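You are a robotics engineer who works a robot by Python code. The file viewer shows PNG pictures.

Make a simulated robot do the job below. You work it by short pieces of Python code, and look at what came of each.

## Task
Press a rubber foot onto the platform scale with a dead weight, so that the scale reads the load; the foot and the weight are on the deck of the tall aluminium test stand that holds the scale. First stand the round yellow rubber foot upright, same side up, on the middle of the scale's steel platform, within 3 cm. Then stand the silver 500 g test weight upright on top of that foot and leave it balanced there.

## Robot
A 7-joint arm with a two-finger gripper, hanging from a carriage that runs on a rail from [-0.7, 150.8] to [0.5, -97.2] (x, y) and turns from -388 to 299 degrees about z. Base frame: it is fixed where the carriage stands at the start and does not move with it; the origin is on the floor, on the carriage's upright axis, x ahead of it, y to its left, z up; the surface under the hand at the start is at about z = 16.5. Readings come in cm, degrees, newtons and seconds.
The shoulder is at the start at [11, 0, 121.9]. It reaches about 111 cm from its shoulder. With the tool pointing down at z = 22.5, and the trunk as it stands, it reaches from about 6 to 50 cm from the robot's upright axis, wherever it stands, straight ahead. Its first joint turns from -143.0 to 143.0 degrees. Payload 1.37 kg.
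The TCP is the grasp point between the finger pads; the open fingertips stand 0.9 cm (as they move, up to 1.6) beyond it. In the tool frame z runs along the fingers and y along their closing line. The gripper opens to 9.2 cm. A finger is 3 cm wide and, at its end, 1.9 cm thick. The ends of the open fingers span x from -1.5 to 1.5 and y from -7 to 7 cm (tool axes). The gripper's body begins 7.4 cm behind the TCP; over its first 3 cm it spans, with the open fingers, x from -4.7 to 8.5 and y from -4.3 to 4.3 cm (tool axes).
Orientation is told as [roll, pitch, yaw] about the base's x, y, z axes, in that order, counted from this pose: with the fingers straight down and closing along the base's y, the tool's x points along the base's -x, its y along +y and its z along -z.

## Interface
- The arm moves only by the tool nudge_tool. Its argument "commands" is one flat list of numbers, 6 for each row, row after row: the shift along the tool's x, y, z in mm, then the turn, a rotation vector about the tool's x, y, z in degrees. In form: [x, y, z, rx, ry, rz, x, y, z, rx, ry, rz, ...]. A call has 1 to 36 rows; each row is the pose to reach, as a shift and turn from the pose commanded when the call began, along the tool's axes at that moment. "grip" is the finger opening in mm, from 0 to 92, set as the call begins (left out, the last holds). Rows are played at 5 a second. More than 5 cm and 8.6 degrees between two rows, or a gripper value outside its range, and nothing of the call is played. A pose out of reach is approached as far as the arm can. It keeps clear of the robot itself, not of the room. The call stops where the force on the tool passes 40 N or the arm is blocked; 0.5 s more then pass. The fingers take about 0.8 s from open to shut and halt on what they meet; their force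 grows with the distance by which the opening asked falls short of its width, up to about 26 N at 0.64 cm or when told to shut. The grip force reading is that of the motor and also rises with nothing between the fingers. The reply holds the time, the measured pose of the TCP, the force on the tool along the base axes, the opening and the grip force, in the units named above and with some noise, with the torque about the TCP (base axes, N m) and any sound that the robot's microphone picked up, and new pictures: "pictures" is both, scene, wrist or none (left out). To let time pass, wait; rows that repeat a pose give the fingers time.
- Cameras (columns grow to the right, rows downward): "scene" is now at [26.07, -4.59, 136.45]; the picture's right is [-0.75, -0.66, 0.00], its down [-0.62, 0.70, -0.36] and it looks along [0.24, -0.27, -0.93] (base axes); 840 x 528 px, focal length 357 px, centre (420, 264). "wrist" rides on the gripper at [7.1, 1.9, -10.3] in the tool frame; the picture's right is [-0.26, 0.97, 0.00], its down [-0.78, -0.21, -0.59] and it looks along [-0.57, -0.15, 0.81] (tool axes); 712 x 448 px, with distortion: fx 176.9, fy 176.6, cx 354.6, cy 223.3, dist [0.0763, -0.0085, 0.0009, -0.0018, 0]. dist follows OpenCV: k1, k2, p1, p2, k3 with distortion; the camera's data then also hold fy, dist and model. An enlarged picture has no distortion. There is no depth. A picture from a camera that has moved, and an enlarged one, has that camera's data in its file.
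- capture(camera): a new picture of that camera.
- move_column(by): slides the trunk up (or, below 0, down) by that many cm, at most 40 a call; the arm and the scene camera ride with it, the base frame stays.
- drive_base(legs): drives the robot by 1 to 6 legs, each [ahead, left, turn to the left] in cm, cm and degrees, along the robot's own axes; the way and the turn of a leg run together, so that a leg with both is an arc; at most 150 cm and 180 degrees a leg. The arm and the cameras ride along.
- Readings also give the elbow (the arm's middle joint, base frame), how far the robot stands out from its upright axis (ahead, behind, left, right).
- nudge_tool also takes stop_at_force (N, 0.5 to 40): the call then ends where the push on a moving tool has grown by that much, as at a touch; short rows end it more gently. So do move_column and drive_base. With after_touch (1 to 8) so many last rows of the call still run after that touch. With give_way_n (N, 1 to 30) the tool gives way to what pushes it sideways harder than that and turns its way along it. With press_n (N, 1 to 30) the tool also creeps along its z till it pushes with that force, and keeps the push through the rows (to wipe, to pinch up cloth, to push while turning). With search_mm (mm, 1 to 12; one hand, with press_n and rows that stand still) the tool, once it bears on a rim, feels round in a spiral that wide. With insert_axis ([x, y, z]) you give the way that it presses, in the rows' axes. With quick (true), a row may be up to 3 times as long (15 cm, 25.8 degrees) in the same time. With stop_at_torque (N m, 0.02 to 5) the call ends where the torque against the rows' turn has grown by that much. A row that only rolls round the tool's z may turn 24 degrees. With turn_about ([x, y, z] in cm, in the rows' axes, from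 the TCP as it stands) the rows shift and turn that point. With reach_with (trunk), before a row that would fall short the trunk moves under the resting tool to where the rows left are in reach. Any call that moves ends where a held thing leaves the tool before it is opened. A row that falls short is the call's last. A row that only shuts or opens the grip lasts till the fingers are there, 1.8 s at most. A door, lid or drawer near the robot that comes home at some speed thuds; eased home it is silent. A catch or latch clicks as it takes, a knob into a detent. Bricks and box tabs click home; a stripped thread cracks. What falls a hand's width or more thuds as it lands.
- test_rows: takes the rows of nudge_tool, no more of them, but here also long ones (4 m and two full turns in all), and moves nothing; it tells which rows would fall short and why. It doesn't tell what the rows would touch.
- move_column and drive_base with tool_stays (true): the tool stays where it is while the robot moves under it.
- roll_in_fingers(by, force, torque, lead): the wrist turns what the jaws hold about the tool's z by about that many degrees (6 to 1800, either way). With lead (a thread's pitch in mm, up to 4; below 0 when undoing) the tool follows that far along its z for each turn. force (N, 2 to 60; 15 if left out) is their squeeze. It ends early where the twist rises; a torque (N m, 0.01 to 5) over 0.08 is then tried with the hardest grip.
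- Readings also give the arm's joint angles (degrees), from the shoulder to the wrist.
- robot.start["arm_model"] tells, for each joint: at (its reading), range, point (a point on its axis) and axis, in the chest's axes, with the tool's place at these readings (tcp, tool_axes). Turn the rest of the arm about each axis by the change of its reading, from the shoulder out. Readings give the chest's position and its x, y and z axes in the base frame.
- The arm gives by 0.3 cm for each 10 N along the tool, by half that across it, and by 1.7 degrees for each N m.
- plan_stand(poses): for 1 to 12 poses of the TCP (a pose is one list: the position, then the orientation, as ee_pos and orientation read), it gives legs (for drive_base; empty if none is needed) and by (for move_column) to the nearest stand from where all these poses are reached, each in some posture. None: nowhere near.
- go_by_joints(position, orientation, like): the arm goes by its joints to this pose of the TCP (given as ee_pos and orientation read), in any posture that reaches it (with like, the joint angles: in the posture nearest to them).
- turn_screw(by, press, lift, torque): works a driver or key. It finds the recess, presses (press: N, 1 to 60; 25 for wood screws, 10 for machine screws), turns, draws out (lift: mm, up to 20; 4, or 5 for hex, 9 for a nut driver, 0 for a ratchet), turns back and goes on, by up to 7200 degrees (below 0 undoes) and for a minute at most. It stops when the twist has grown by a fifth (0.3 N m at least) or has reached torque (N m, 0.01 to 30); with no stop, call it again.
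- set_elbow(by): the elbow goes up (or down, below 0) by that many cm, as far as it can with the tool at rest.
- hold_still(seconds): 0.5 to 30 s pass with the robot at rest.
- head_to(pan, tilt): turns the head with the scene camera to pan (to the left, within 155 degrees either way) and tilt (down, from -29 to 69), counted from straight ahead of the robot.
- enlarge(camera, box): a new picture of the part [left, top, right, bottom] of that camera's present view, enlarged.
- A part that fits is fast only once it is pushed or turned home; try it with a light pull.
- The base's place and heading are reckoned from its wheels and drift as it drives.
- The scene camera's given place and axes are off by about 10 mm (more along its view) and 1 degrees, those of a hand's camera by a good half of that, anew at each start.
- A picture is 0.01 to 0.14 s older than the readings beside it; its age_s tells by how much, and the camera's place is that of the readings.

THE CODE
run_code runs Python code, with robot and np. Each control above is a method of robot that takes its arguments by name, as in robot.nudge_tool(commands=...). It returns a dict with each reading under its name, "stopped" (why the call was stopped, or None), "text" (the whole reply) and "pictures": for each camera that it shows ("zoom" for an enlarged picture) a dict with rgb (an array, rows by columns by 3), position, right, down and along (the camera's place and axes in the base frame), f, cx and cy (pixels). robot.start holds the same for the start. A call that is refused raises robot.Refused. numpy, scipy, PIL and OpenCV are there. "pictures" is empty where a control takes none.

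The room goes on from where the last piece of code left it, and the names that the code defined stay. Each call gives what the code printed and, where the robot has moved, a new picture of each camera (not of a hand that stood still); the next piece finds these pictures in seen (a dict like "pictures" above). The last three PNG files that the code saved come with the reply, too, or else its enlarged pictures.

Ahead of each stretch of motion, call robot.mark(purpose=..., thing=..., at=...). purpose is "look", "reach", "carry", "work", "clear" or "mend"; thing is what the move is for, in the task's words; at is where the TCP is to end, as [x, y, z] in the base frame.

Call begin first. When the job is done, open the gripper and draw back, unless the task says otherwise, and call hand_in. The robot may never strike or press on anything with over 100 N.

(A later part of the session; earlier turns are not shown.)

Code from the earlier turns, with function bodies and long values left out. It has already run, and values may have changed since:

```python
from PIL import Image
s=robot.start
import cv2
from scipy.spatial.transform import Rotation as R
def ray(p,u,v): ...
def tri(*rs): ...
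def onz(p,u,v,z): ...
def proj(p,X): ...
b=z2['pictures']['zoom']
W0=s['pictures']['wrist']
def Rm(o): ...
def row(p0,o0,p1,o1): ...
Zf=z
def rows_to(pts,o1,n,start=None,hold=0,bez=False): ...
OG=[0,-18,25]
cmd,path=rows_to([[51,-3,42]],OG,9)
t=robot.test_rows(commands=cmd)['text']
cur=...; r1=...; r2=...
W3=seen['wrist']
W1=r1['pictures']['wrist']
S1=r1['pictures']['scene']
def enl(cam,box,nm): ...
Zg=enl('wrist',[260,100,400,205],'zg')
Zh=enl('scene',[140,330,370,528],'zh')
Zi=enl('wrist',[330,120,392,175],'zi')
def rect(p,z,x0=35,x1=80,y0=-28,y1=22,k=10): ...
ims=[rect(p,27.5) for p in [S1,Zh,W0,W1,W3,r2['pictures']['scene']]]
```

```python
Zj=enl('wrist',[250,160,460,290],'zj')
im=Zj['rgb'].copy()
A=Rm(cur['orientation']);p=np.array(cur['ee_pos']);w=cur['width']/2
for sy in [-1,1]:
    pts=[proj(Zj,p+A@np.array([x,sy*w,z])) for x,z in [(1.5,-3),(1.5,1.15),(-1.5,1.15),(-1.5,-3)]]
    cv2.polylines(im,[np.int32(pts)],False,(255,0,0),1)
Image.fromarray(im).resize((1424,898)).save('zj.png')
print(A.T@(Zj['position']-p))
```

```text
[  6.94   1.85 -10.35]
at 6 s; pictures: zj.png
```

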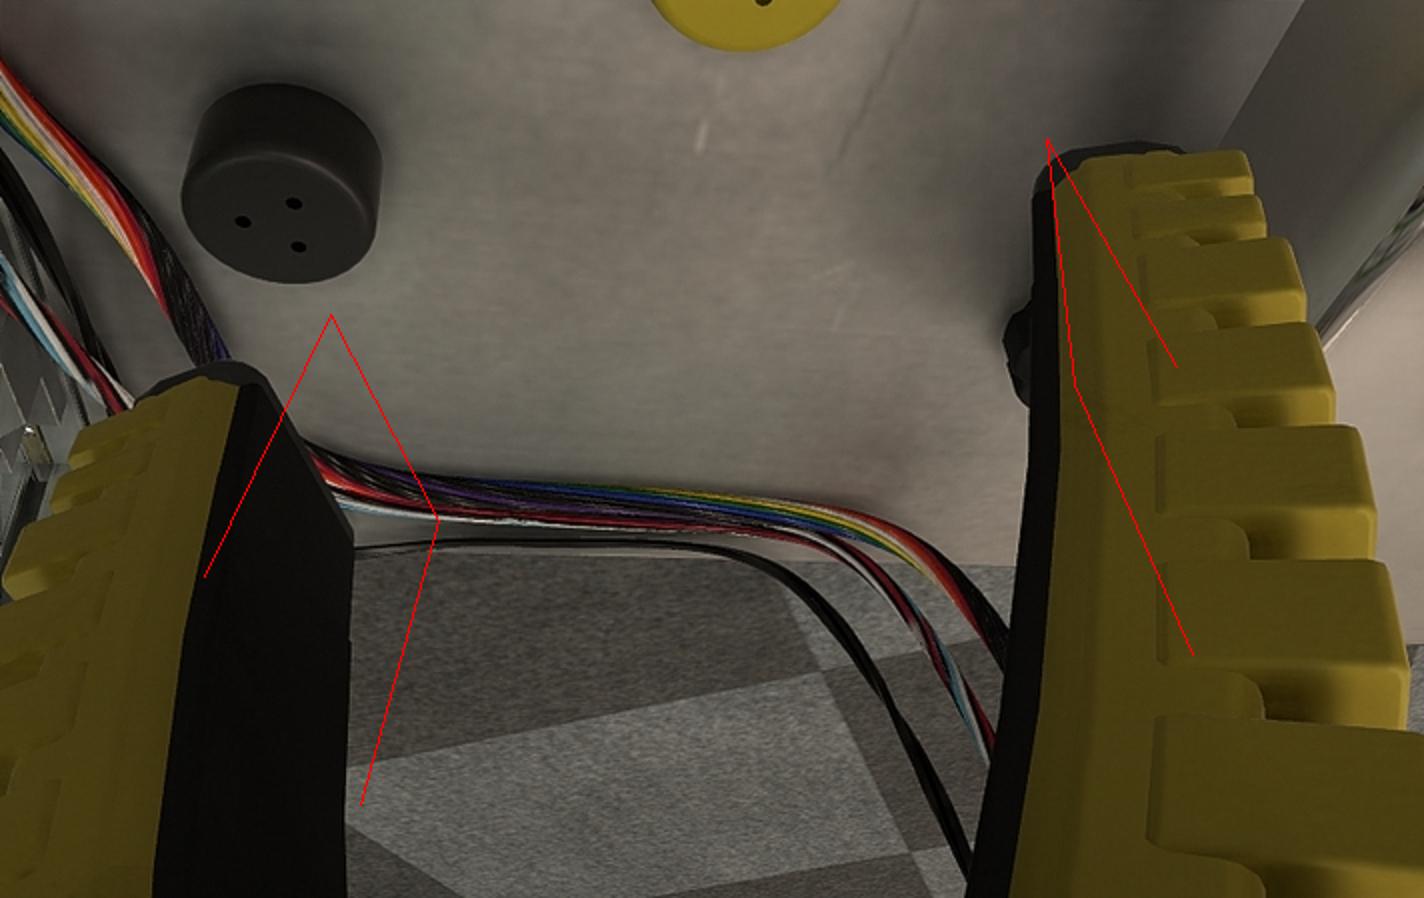

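```python
def tool_ray(pic,st,u,v):
    A=Rm(st['orientation']);p=np.array(st['ee_pos']);o,d=ray(pic,u,v);return A.T@(o-p),A.T@d
for L_,R_ in [((240,383),(1080,158)),((75,427),(1247,152)),((262,380),(1036,180)),((12,560),(1297,240))]:
    for x in [1.0,1.5]:
        q=[]
        for u,v in (L_,R_):
            o,d=tool_ray(Zj,cur,u/2,v/2);q.append(o+d*(x-o[0])/d[0])
        print(x,q,(q[0]+q[1])/2)
```

```text
1.0 [array([ 1.  , -5.16,  1.09]), array([1.  , 4.22, 1.58])] [ 1.   -0.47  1.33]
1.5 [array([ 1.5 , -4.57,  0.13]), array([1.5 , 4.02, 0.57])] [ 1.5  -0.28  0.35]
1.0 [array([ 1.  , -7.2 ,  0.99]), array([1.  , 5.63, 0.85])] [ 1.   -0.78  0.92]
1.5 [array([ 1.5 , -6.43,  0.04]), array([ 1.5 ,  5.31, -0.09])] [ 1.5  -0.56 -0.03]
1.0 [array([ 1.  , -4.88,  1.04]), array([1.  , 3.71, 1.33])] [ 1.   -0.58  1.18]
1.5 [array([ 1.5 , -4.31,  0.08]), array([1.5 , 3.56, 0.34])] [ 1.5  -0.38  0.21]
1.0 [array([ 1.  , -6.77, -1.39]), array([ 1.  ,  5.44, -0.9 ])] [ 1.   -0.66 -1.15]
1.5 [array([ 1.5 , -6.04, -2.14]), array([ 1.5 ,  5.14, -1.7 ])] [ 1.5  -0.45 -1.92]
at 6 s; pictures: none, as the robot has not moved
```

```python
corr=np.array([0.15,0.45,0.5]);AG=Rm(OG)
G=np.array([56.1,-33.5,18.6])
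pre=G-5*AG[:,2]
cmd,path=rows_to([pre],OG,9)
t=robot.test_rows(commands=cmd+[float(x) for x in row(np.array(cur['ee_pos']),cur['orientation'],G,OG)])['text'];print(t)
if 'every row' in t:
    robot.mark(purpose='reach',thing='yellow rubber foot',at=[float(x) for x in G])
    cur=robot.nudge_tool(commands=cmd,pictures='wrist');r4=cur;print(cur['text'])
    Zk=enl('wrist',[180,90,460,270],'zk')
```

```text
every row is in reach
clock: 8.4
ee_pos: [54.84, -34.12, 23.38]
orientation: [0.0, -18.0, 25.0]
ft_force: [-0.4, -0.7, 0.1]
ft_torque: [-0.01, 0.03, 0.01]
width: 7.66
gripper_force: 1.4
joint angles: [-25.3, 2.5, 13.2, 12.3, 38.2, -14.9, -23.8]
elbow: [29.01, -39.68, 60.59]
joints allow a turn about the tool's z of: [220.0, -150.0]
trunk travel left (down, up): [0.0, 58.1]
robot x, y, heading: [-0.18, -34.44, -0.0]
stands out: [58.7, 14.0, 10.3, 12.8]
chest position: [0.21, -34.27, 108.44]
chest axes: [[1.0, 0.0015, 0.0001], [-0.0015, 1.0, -0.0001], [-0.0001, 0.0001, 1.0]]
head pan, tilt: [-48.4, 68.8]
at 8 s; pictures: scene, wrist, zk.png
```

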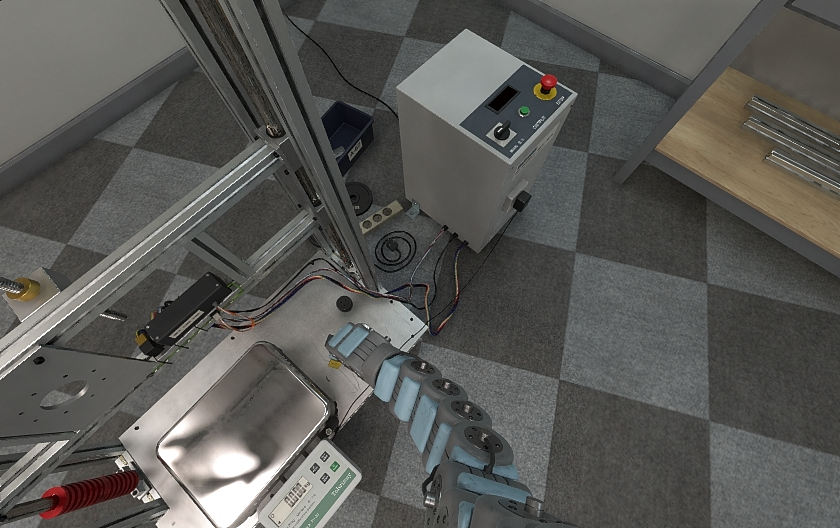

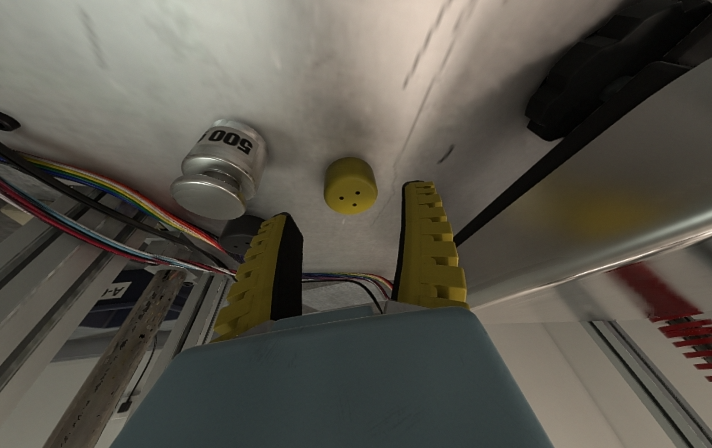

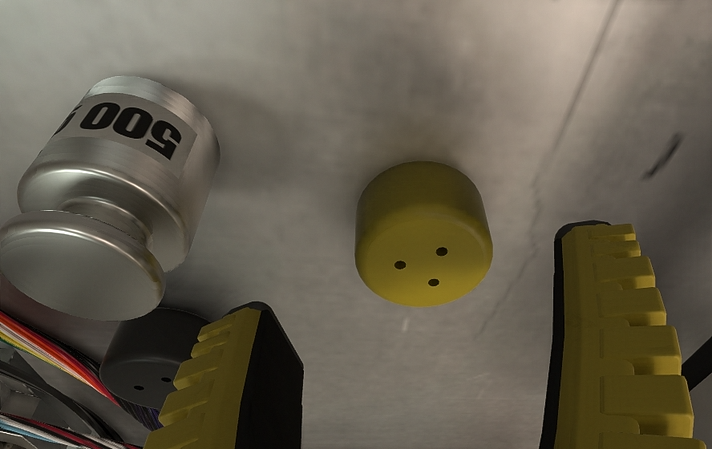

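```python
print('foot',tri(ray(Zk,425,266),ray(Zi,356,279.7)),tri(ray(Zk,425,266),ray(Zi,356,279.7),ray(Zf,470,217.3)))
Zl=enl('wrist',[160,110,390,230],'zl')
def circ(im,pic,c,r,z,col=(255,0,0),k=2):
    pts=[proj(pic,[c[0]+r*np.cos(t),c[1]+r*np.sin(t),z])*k for t in np.linspace(0,2*np.pi,60)]
    cv2.polylines(im,[np.int32(np.round(pts))],True,col,1)
for nm,pic in [('zl',Zl),('zg',Zg),('zf',Zf)]:
    im=cv2.resize(pic['rgb'],None,fx=2,fy=2)
    for r_,z in [(2.5,19.5),(2.5,17.0)]: circ(im,pic,(56.35,-33.92),r_,z)
    for r_,z in [(2.0,17.0),(2.0,21.0),(1.7,23.0)]: circ(im,pic,(54.25,-42.8),r_,z)
    Image.fromarray(im).save(nm+'.png')
```

```text
foot (array([ 56.67, -33.82,  19.26]), [0.0, 0.0]) (array([ 56.23, -33.95,  19.8 ]), [0.08, 0.09, 0.02])
at 8 s; pictures: zl.png, zg.png, zf.png
```

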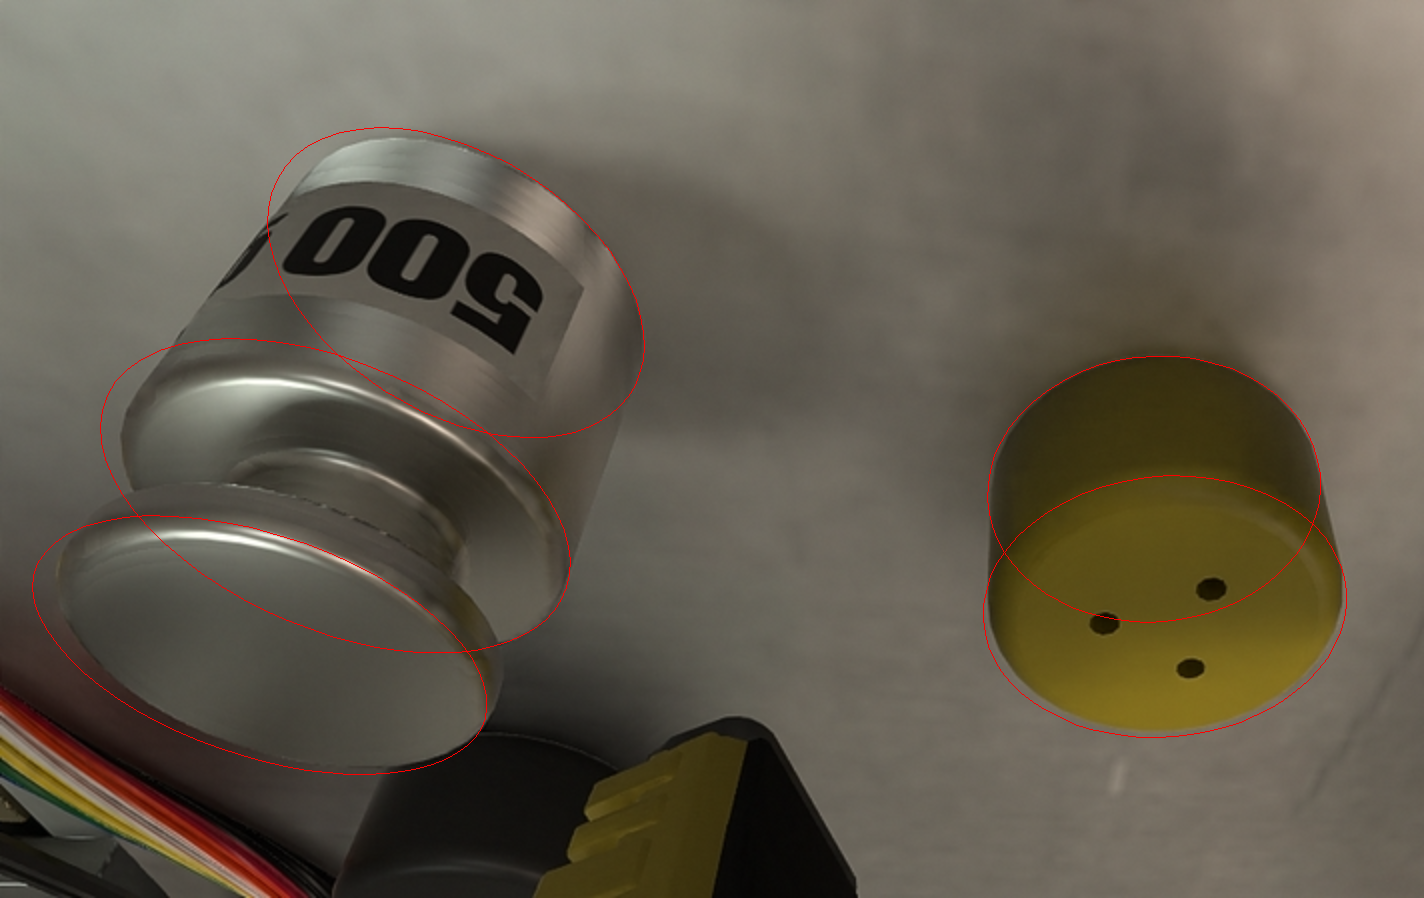

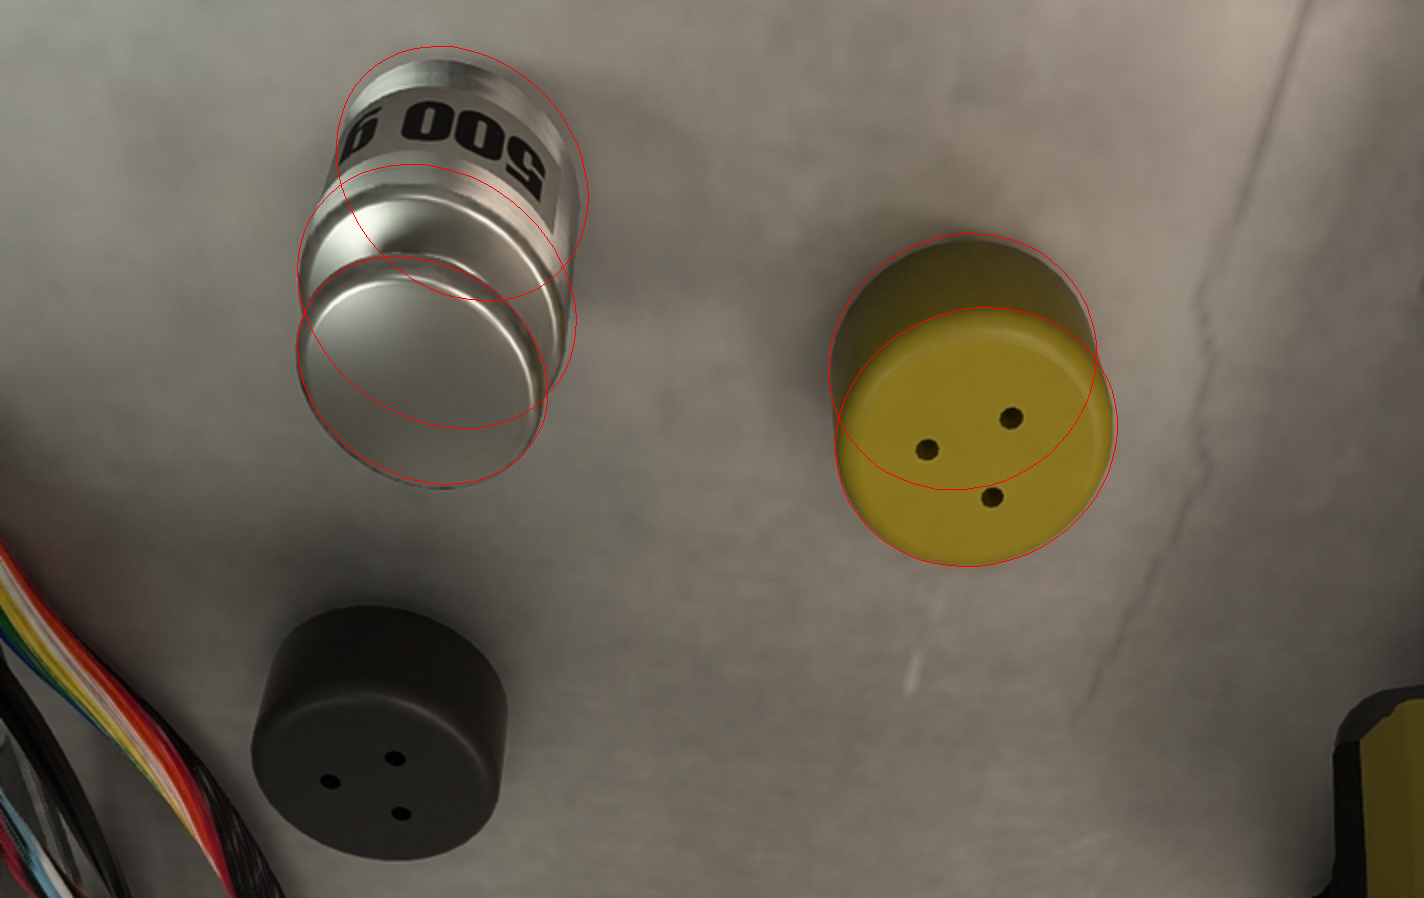

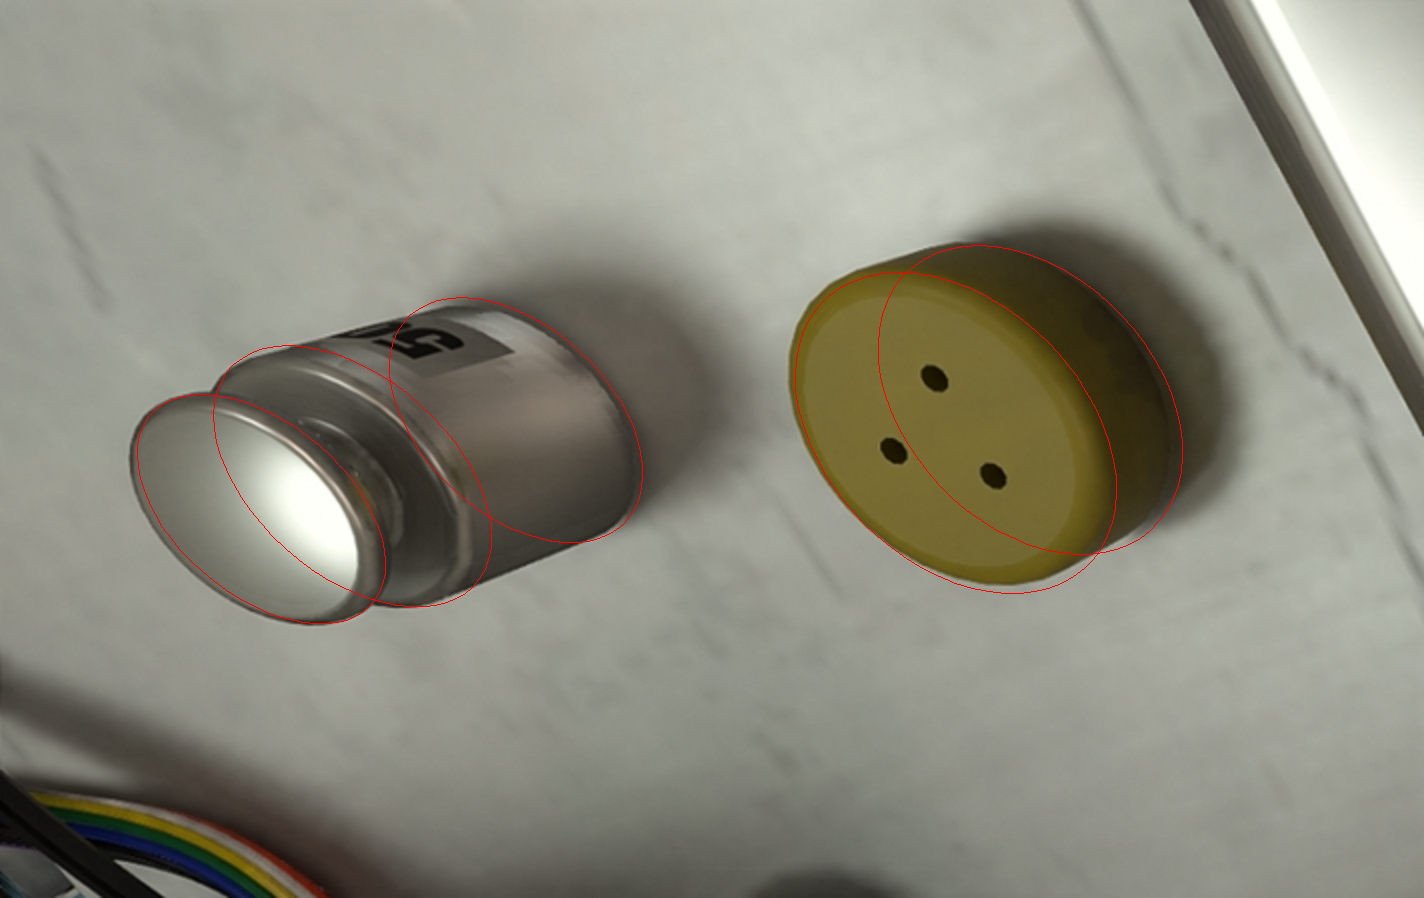

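```python
G=np.array([56.1,-33.5,18.6])
cmd,path=rows_to([G],OG,7)
cur=robot.nudge_tool(commands=cmd,grip=70,stop_at_force=6);print(cur['text'])
if cur['stopped'] is None:
    cur=robot.nudge_tool(commands=[0.]*18,grip=38,pictures='wrist');r5=cur;print(cur['text'])
    Zm=enl('wrist',[240,150,450,290],'zm')
```

```text
clock: 11.2
ee_pos: [56.09, -33.42, 18.52]
orientation: [0.0, -18.0, 25.0]
ft_force: [-0.3, 0.0, 0.2]
ft_torque: [0.03, -0.05, 0.0]
width: 7.08
gripper_force: 1.8
joint angles: [-16.5, 9.0, 7.7, 2.7, 42.6, -8.9, -50.0]
elbow: [35.31, -35.6, 60.55]
joints allow a turn about the tool's z of: [260.0, -120.0]
trunk travel left (down, up): [0.0, 58.1]
robot x, y, heading: [-0.18, -34.44, -0.0]
stands out: [59.9, 14.0, 10.0, 12.1]
chest position: [0.1, -34.31, 108.45]
chest axes: [[1.0, 0.0015, -0.0003], [-0.0015, 1.0, -0.0001], [0.0003, 0.0001, 1.0]]
head pan, tilt: [-48.4, 68.8]
clock: 12.3
ee_pos: [56.09, -33.5, 18.7]
orientation: [0.1, -17.9, 25.1]
ft_force: [-0.3, 0.0, -0.6]
mean force: [-0.59, 0.19, 1.71]
ft_torque: [0.04, 0.0, 0.01]
width: 4.42
gripper_force: 21.5
joint angles: [-17.1, 8.8, 8.0, 3.0, 42.6, -9.2, -49.2]
elbow: [35.39, -35.6, 60.54]
joints allow a turn about the tool's z of: [260.0, -120.0]
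trunk travel left (down, up): [0.0, 58.1]
robot x, y, heading: [-0.18, -34.44, -0.0]
stands out: [59.3, 14.0, 10.0, 12.1]
chest position: [0.14, -34.3, 108.45]
chest axes: [[1.0, 0.0015, 0.0], [-0.0015, 1.0, 0.0], [0.0, 0.0, 1.0]]
head pan, tilt: [-48.4, 68.8]
at 12 s; pictures: scene, wrist, zm.png
```

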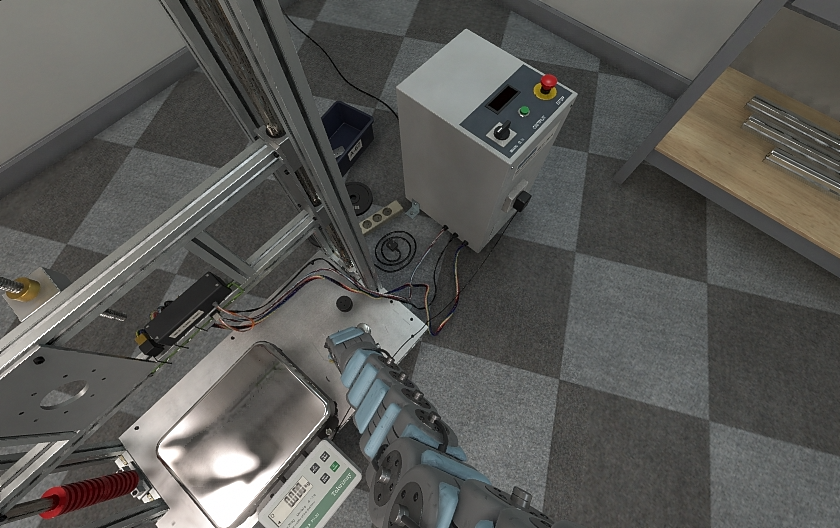

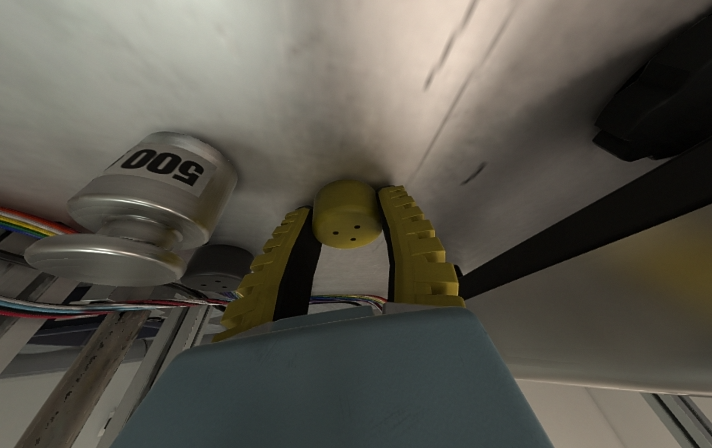

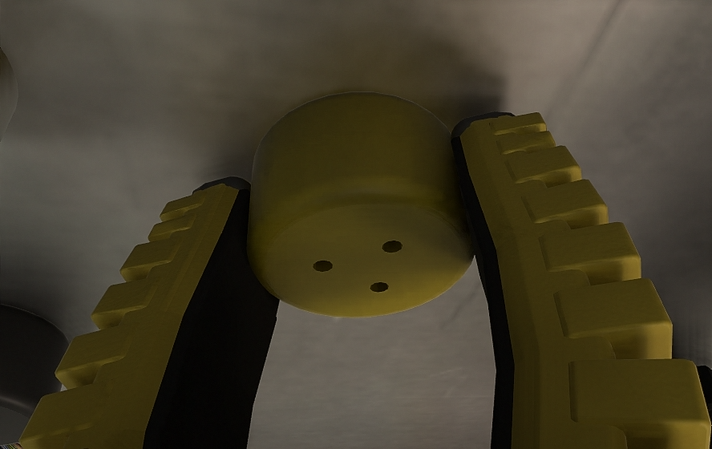

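```python
C=np.array([57.05,-3.75])
cmd,path=rows_to([[55,-34,38],[55.5,-31,38],[57,-4,40],[C[0],C[1],31.0]],OG,22,bez=True)
print(path)
ok=all(q[2]>30.9 for q in path if q[1]>-30)
t=robot.test_rows(commands=cmd)['text'];print(t,ok)
if 'every row' in t and ok:
    robot.mark(purpose='carry',thing='yellow rubber foot',at=[57.05,-3.75,29.2])
    cur=robot.nudge_tool(commands=cmd,pictures='wrist');r6=cur;print(cur['text'])
    Zn=enl('wrist',[240,150,450,290],'zn')
```

```text
[[ 56.07 -33.51  18.97]
 [ 56.03 -33.52  19.77]
 [ 55.96 -33.54  21.02]
 [ 55.87 -33.53  22.69]
 [ 55.78 -33.46  24.71]
 [ 55.68 -33.23  27.04]
 [ 55.59 -32.7   29.58]
 [ 55.55 -31.58  32.14]
 [ 55.59 -29.62  34.34]
 [ 55.7  -26.97  35.86]
 [ 55.85 -24.    36.75]
 [ 56.03 -20.92  37.18]
 [ 56.2  -17.86  37.29]
 [ 56.38 -14.91  37.14]
 [ 56.54 -12.14  36.76]
 [ 56.69  -9.62  36.16]
 [ 56.82  -7.43  35.35]
 [ 56.93  -5.68  34.33]
 [ 57.    -4.5   33.16]
 [ 57.04  -3.93  32.05]
 [ 57.05  -3.77  31.27]
 [ 57.05  -3.75  31.  ]]
every row is in reach True
clock: 17.2
ee_pos: [57.1, -3.9, 30.84]
orientation: [0.0, -18.0, 25.1]
ft_force: [0.5, -0.5, -0.8]
ft_torque: [-0.01, 0.01, 0.0]
width: 4.42
gripper_force: 17.6
joint angles: [-47.9, 7.7, 7.2, 12.7, 8.6, -19.3, 15.7]
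elbow: [33.57, -20.31, 63.7]
joints allow a turn about the tool's z of: [160.0, -190.0]
trunk travel left (down, up): [0.0, 58.1]
robot x, y, heading: [-0.18, -34.44, -0.0]
stands out: [60.3, 14.0, 34.9, 12.1]
chest position: [0.09, -34.36, 108.39]
chest axes: [[1.0, 0.0016, -0.0001], [-0.0016, 1.0, -0.0001], [0.0001, 0.0001, 1.0]]
head pan, tilt: [-48.4, 68.8]
at 17 s; pictures: scene, wrist, zn.png
```

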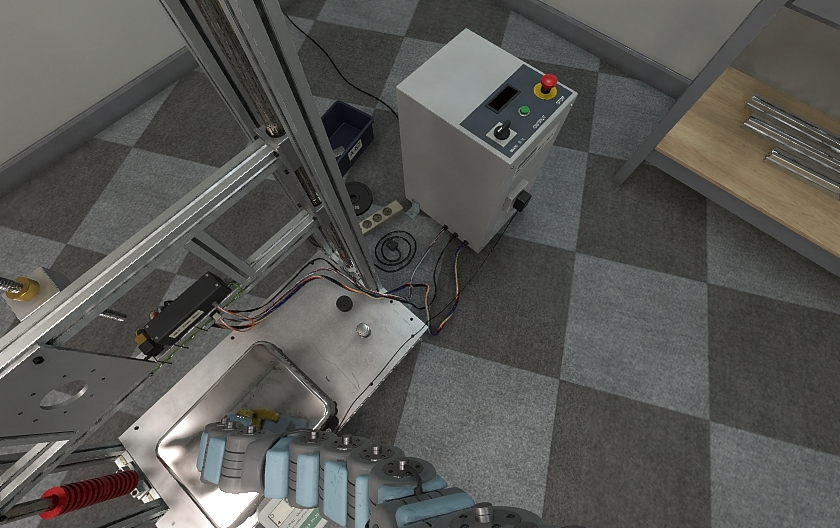

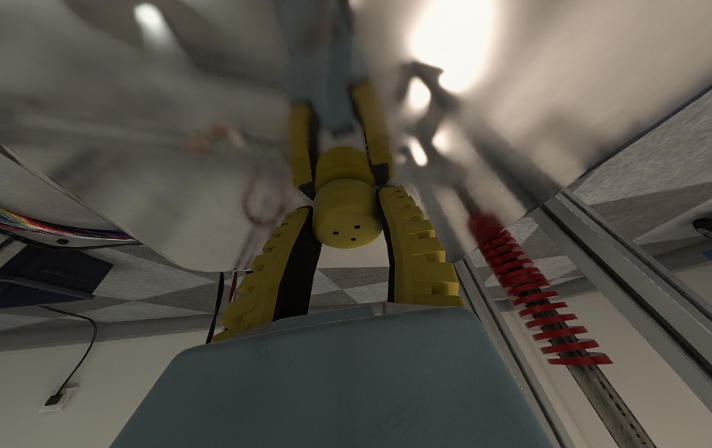

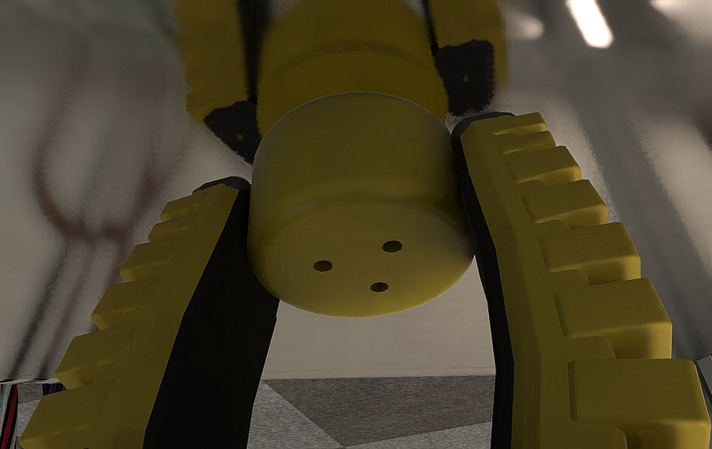

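```python
def down_rows(d,step,dx=0,dy=0):
    A=Rm(cur['orientation']);n=int(round(d/step));out=[]
    for i in range(1,n+1):
        k=min(1,i/3)
        out+=list(A.T@np.array([dx*k,dy*k,-d*i/n])*10)+[0,0,0]
    return [float(x) for x in out]
cur=robot.nudge_tool(commands=down_rows(2.4,0.15),stop_at_force=3,pictures='wrist');r7=cur;print(cur['text'])
Zo=enl('wrist',[240,150,450,290],'zo')
```

```text
clock: 18.9
ee_pos: [57.13, -3.89, 30.15]
orientation: [0.0, -18.0, 25.1]
ft_force: [0.4, -0.1, 0.3]
ft_torque: [0.01, 0.03, -0.01]
width: 4.42
gripper_force: 17.6
joint angles: [-48.0, 8.1, 7.0, 12.0, 8.5, -18.6, 15.4]
elbow: [33.63, -19.72, 63.59]
joints allow a turn about the tool's z of: [160.0, -190.0]
trunk travel left (down, up): [0.0, 58.1]
robot x, y, heading: [-0.18, -34.44, -0.0]
stands out: [60.4, 14.0, 35.0, 12.1]
chest position: [0.1, -34.35, 108.39]
chest axes: [[1.0, 0.0016, 0.0], [-0.0016, 1.0, 0.0], [0.0, 0.0, 1.0]]
head pan, tilt: [-48.4, 68.8]
stopped in row 6: the force on the tool changed by as much as was asked; the commanded pose now lies on the row's line, as far along as the tool got
at 19 s; pictures: scene, wrist, zo.png
```

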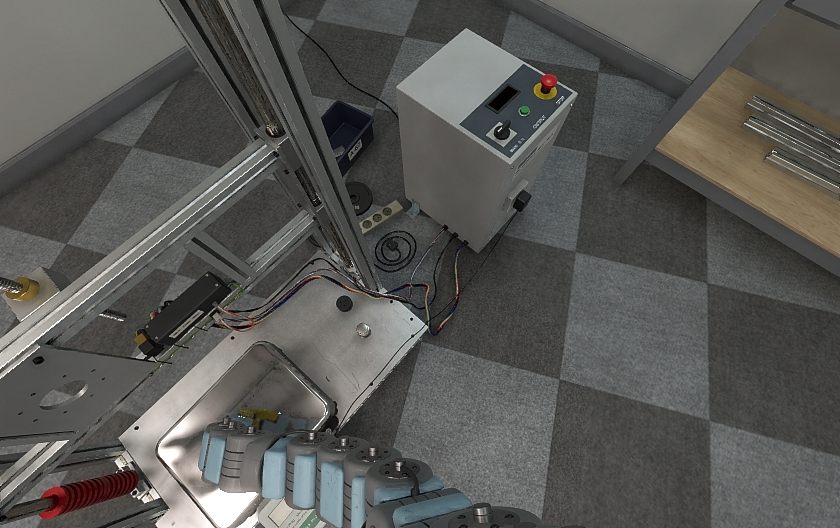

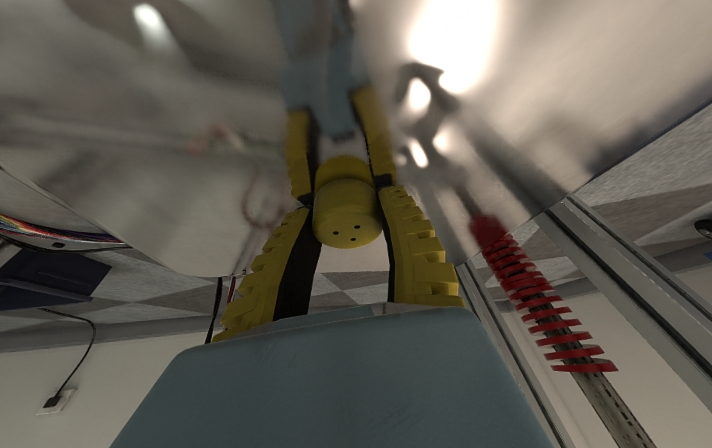

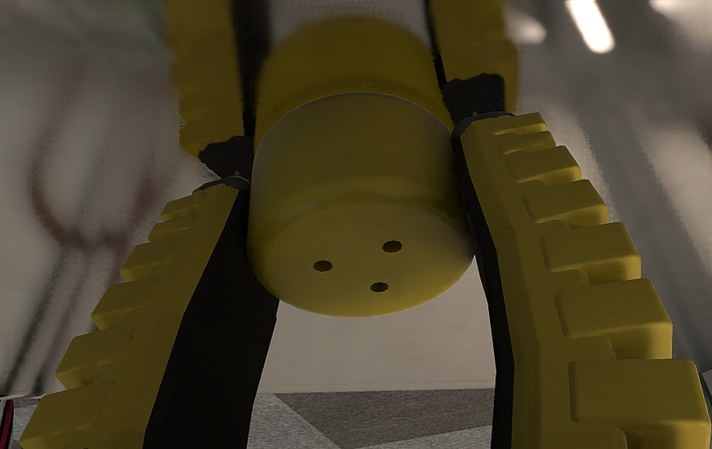

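```python
f=onz(Zm,364.3,266.3,19.8);print('foot seen in grip',f,f-np.array(r5['ee_pos']))
robot.mark(purpose='clear',thing='yellow rubber foot',at=[57.1,-3.9,30.15])
cur=robot.nudge_tool(commands=[0.]*12,grip=66,pictures='wrist');r8=cur;print(cur['text'])
Zp=enl('wrist',[240,150,450,290],'zp')
Gw=np.array([54.2,-42.35,19.7]);pre=Gw-6.5*AG[:,2]
cmd,path=rows_to([[55.5,-4.3,41],[55,-12,37],[52,-34,37],[49.5,-44.5,38],pre],OG,22,bez=True)
print(path)
ok=all(q[2]>33.5 for q in path if -30<q[1]<-4.9)
t=robot.test_rows(commands=cmd+[float(x) for x in row(np.array(cur['ee_pos']),cur['orientation'],Gw,OG)])['text'];print(t,ok)
```

```text
foot seen in grip [ 55.83 -34.04  19.8 ] [-0.26 -0.54  1.1 ]
clock: 19.6
ee_pos: [57.13, -3.89, 30.15]
orientation: [0.0, -18.0, 25.1]
ft_force: [0.4, -1.2, 0.3]
mean force: [0.05, 0.13, -0.49]
ft_torque: [0.0, 0.02, 0.05]
width: 6.64
gripper_force: 1.8
joint angles: [-48.0, 8.1, 7.0, 12.0, 8.5, -18.6, 15.4]
elbow: [33.63, -19.72, 63.59]
joints allow a turn about the tool's z of: [160.0, -190.0]
trunk travel left (down, up): [0.0, 58.1]
robot x, y, heading: [-0.18, -34.44, -0.0]
stands out: [60.8, 14.0, 36.0, 12.1]
chest position: [0.1, -34.36, 108.39]
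chest axes: [[1.0, 0.0016, 0.0], [-0.0016, 1.0, 0.0], [0.0, 0.0, 1.0]]
head pan, tilt: [-48.4, 68.8]
[[ 57.08  -3.9   30.45]
 [ 56.95  -3.98  31.31]
 [ 56.72  -4.22  32.65]
 [ 56.38  -4.91  34.31]
 [ 55.95  -6.44  35.85]
 [ 55.48  -8.78  36.8 ]
 [ 55.01 -11.56  37.27]
 [ 54.55 -14.61  37.45]
 [ 54.07 -17.83  37.46]
 [ 53.59 -21.17  37.35]
 [ 53.11 -24.55  37.14]
 [ 52.64 -27.94  36.84]
 [ 52.2  -31.25  36.43]
 [ 51.8  -34.43  35.85]
 [ 51.47 -37.39  35.01]
 [ 51.28 -39.97  33.8 ]
 [ 51.29 -41.89  32.11]
 [ 51.52 -42.91  30.15]
 [ 51.83 -43.25  28.38]
 [ 52.12 -43.28  27.02]
 [ 52.31 -43.23  26.18]
 [ 52.38 -43.2   25.88]]
every row is in reach True
at 20 s; pictures: scene, wrist, zp.png
```

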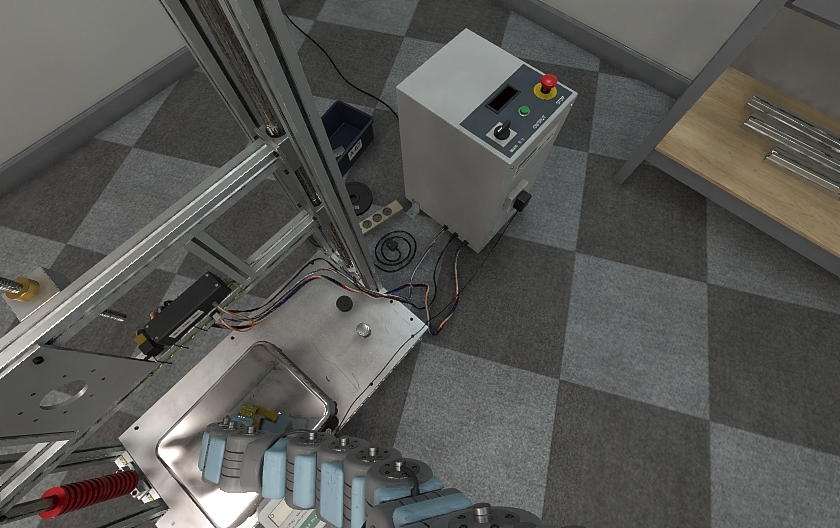

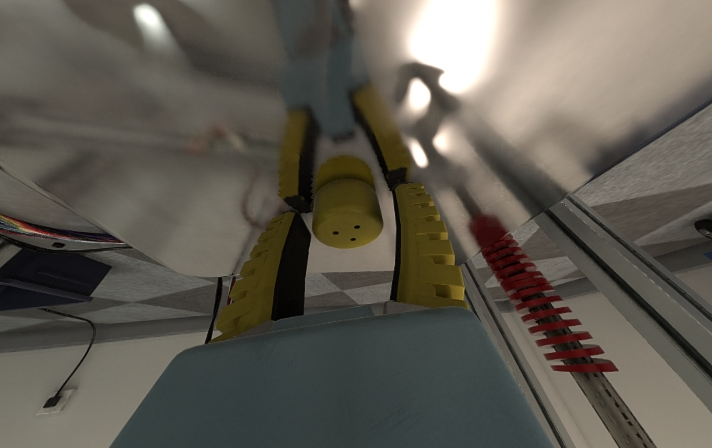

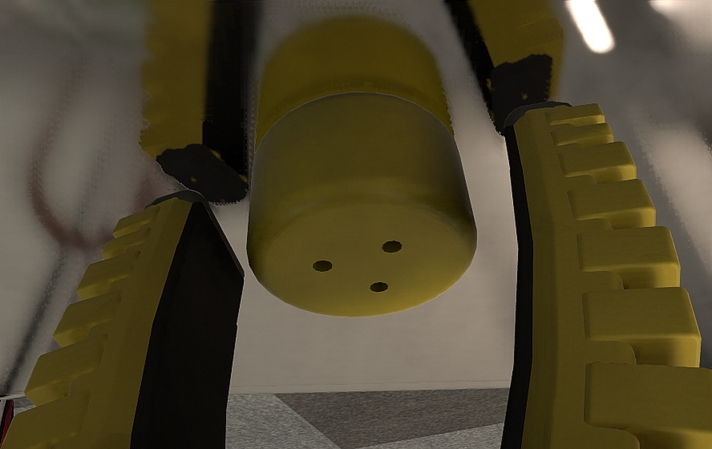

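```python
robot.mark(purpose='reach',thing='silver 500 g test weight',at=[float(x) for x in Gw])
cur=robot.nudge_tool(commands=cmd,pictures='wrist');r9=cur;print(cur['text'])
Zq=enl('wrist',[240,120,450,260],'zq')
Zr=enl('scene',[140,330,370,528],'zr')
im=cv2.resize(Zq['rgb'],None,fx=2,fy=2)
for r_,z in [(1.9,17.0),(1.9,21.0),(1.7,22.9)]: circ(im,Zq,(54.35,-42.72),r_,z)
Image.fromarray(im).save('zq.png')
```

```text
clock: 24.3
ee_pos: [52.2, -42.95, 26.12]
orientation: [0.0, -18.2, 24.6]
ft_force: [-0.2, -0.1, -0.6]
ft_torque: [-0.07, -0.01, 0.02]
width: 6.64
gripper_force: 1.6
joint angles: [-20.4, -0.3, 18.6, 14.8, 51.6, -16.2, -29.7]
elbow: [25.7, -47.02, 61.9]
joints allow a turn about the tool's z of: [300.0, -150.0]
trunk travel left (down, up): [0.0, 58.1]
robot x, y, heading: [-0.18, -34.44, -0.0]
stands out: [55.8, 14.0, 10.0, 19.9]
chest position: [0.12, -34.48, 108.33]
chest axes: [[1.0, 0.0016, 0.0001], [-0.0016, 1.0, 0.0], [-0.0001, 0.0, 1.0]]
head pan, tilt: [-48.4, 68.8]
at 24 s; pictures: scene, wrist, zr.png, zq.png
```

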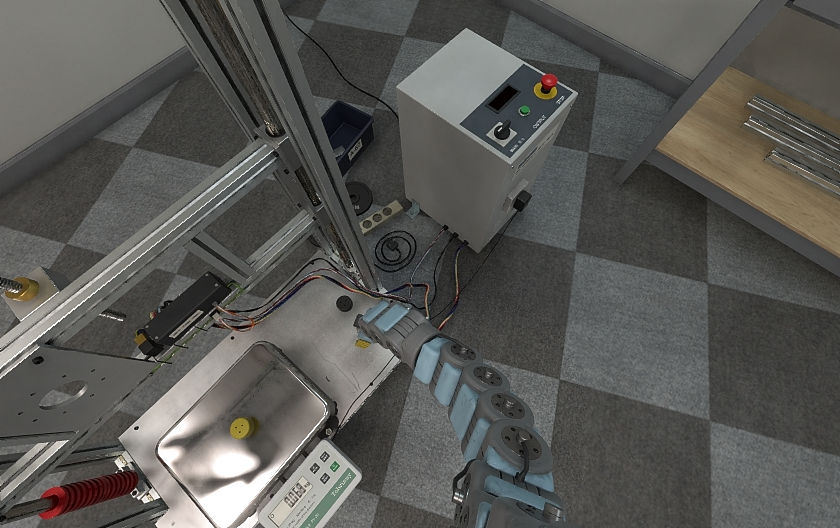

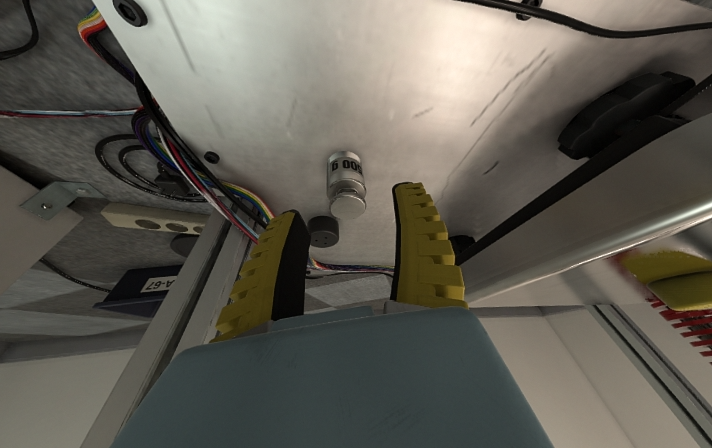

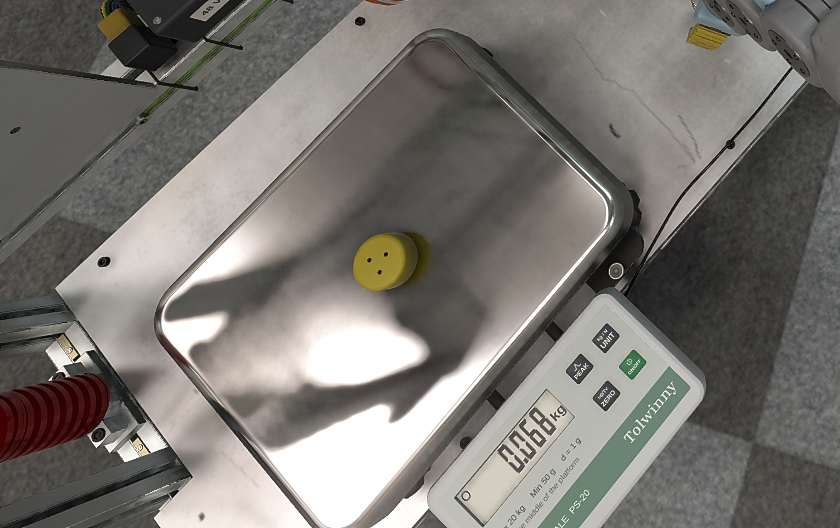

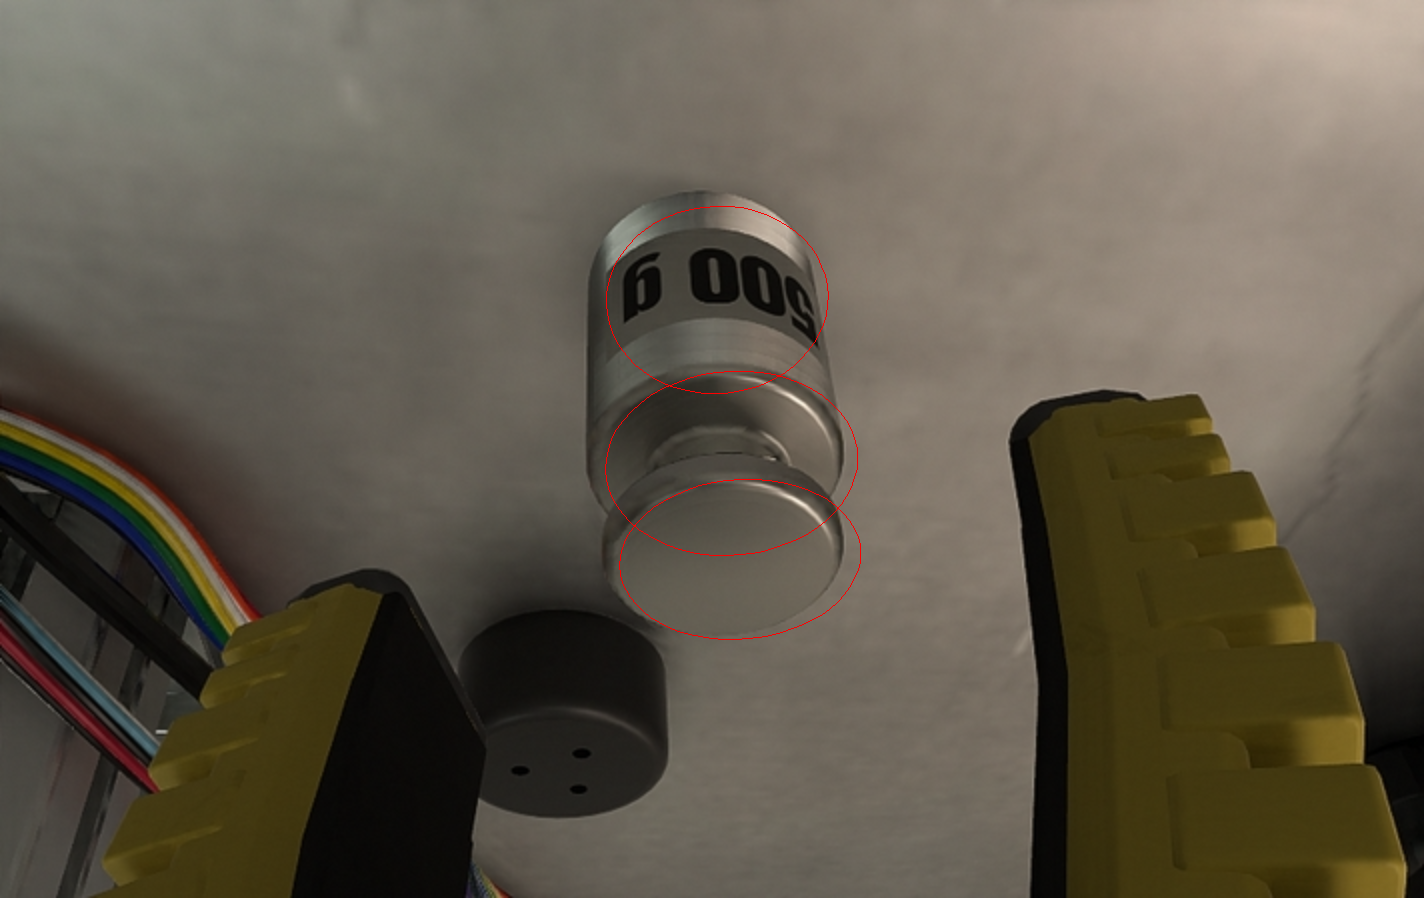

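```python
wt=onz(Zq,723/2,557/2,22.9);print('weight top seen',wt,'base front',onz(Zq,705/2,191/2,17))
print('foot by scene',onz(Zr,378.3,262.3,30.6))
Gw=np.array([54.15,-42.62,19.7])
cmd,path=rows_to([Gw],OG,7)
robot.mark(purpose='reach',thing='silver 500 g test weight',at=[float(x) for x in Gw])
cur=robot.nudge_tool(commands=cmd,pictures='wrist');r10=cur;print(cur['text'])
Zs=enl('wrist',[240,150,450,310],'zs')
if cur['stopped'] is None and np.linalg.norm(np.array(cur['ee_pos'])-Gw)<0.55:
    cur=robot.nudge_tool(commands=[0.]*18,grip=20,pictures='wrist');r11=cur;print(cur['text'])
    Zt=enl('wrist',[240,150,450,310],'zt')
```

```text
weight top seen [ 54.19 -42.99  22.9 ] base front [ 52.25 -43.22  17.  ]
foot by scene [56.79 -3.49 30.6 ]
clock: 26.1
ee_pos: [54.15, -42.77, 19.64]
orientation: [0.1, -18.0, 25.4]
ft_force: [-0.5, -0.5, -0.9]
ft_torque: [-0.03, 0.01, -0.01]
width: 6.64
gripper_force: 2.2
joint angles: [-15.4, 6.7, 12.6, 4.7, 55.6, -11.7, -60.6]
elbow: [32.48, -42.2, 60.36]
joints allow a turn about the tool's z of: [290.0, -110.0]
trunk travel left (down, up): [0.0, 58.1]
robot x, y, heading: [-0.18, -34.44, -0.0]
stands out: [57.8, 14.0, 10.0, 18.0]
chest position: [0.1, -34.47, 108.33]
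chest axes: [[1.0, 0.0016, -0.0001], [-0.0016, 1.0, 0.0], [0.0001, 0.0, 1.0]]
head pan, tilt: [-48.4, 68.8]
clock: 27.3
ee_pos: [54.2, -42.82, 19.69]
orientation: [0.1, -18.0, 25.4]
ft_force: [-1.1, 0.3, 3.5]
mean force: [-0.77, 0.52, 2.53]
ft_torque: [0.02, -0.02, 0.05]
width: 3.24
gripper_force: 28.1
joint angles: [-15.7, 6.6, 12.8, 4.9, 55.5, -11.8, -60.0]
elbow: [32.69, -42.07, 60.44]
joints allow a turn about the tool's z of: [290.0, -110.0]
trunk travel left (down, up): [0.0, 58.1]
robot x, y, heading: [-0.18, -34.44, -0.0]
stands out: [57.1, 14.0, 10.0, 17.9]
chest position: [0.11, -34.46, 108.33]
chest axes: [[1.0, 0.0016, 0.0], [-0.0016, 1.0, 0.0001], [0.0, -0.0001, 1.0]]
head pan, tilt: [-48.4, 68.8]
at 27 s; pictures: scene, wrist, zs.png, zt.png
```

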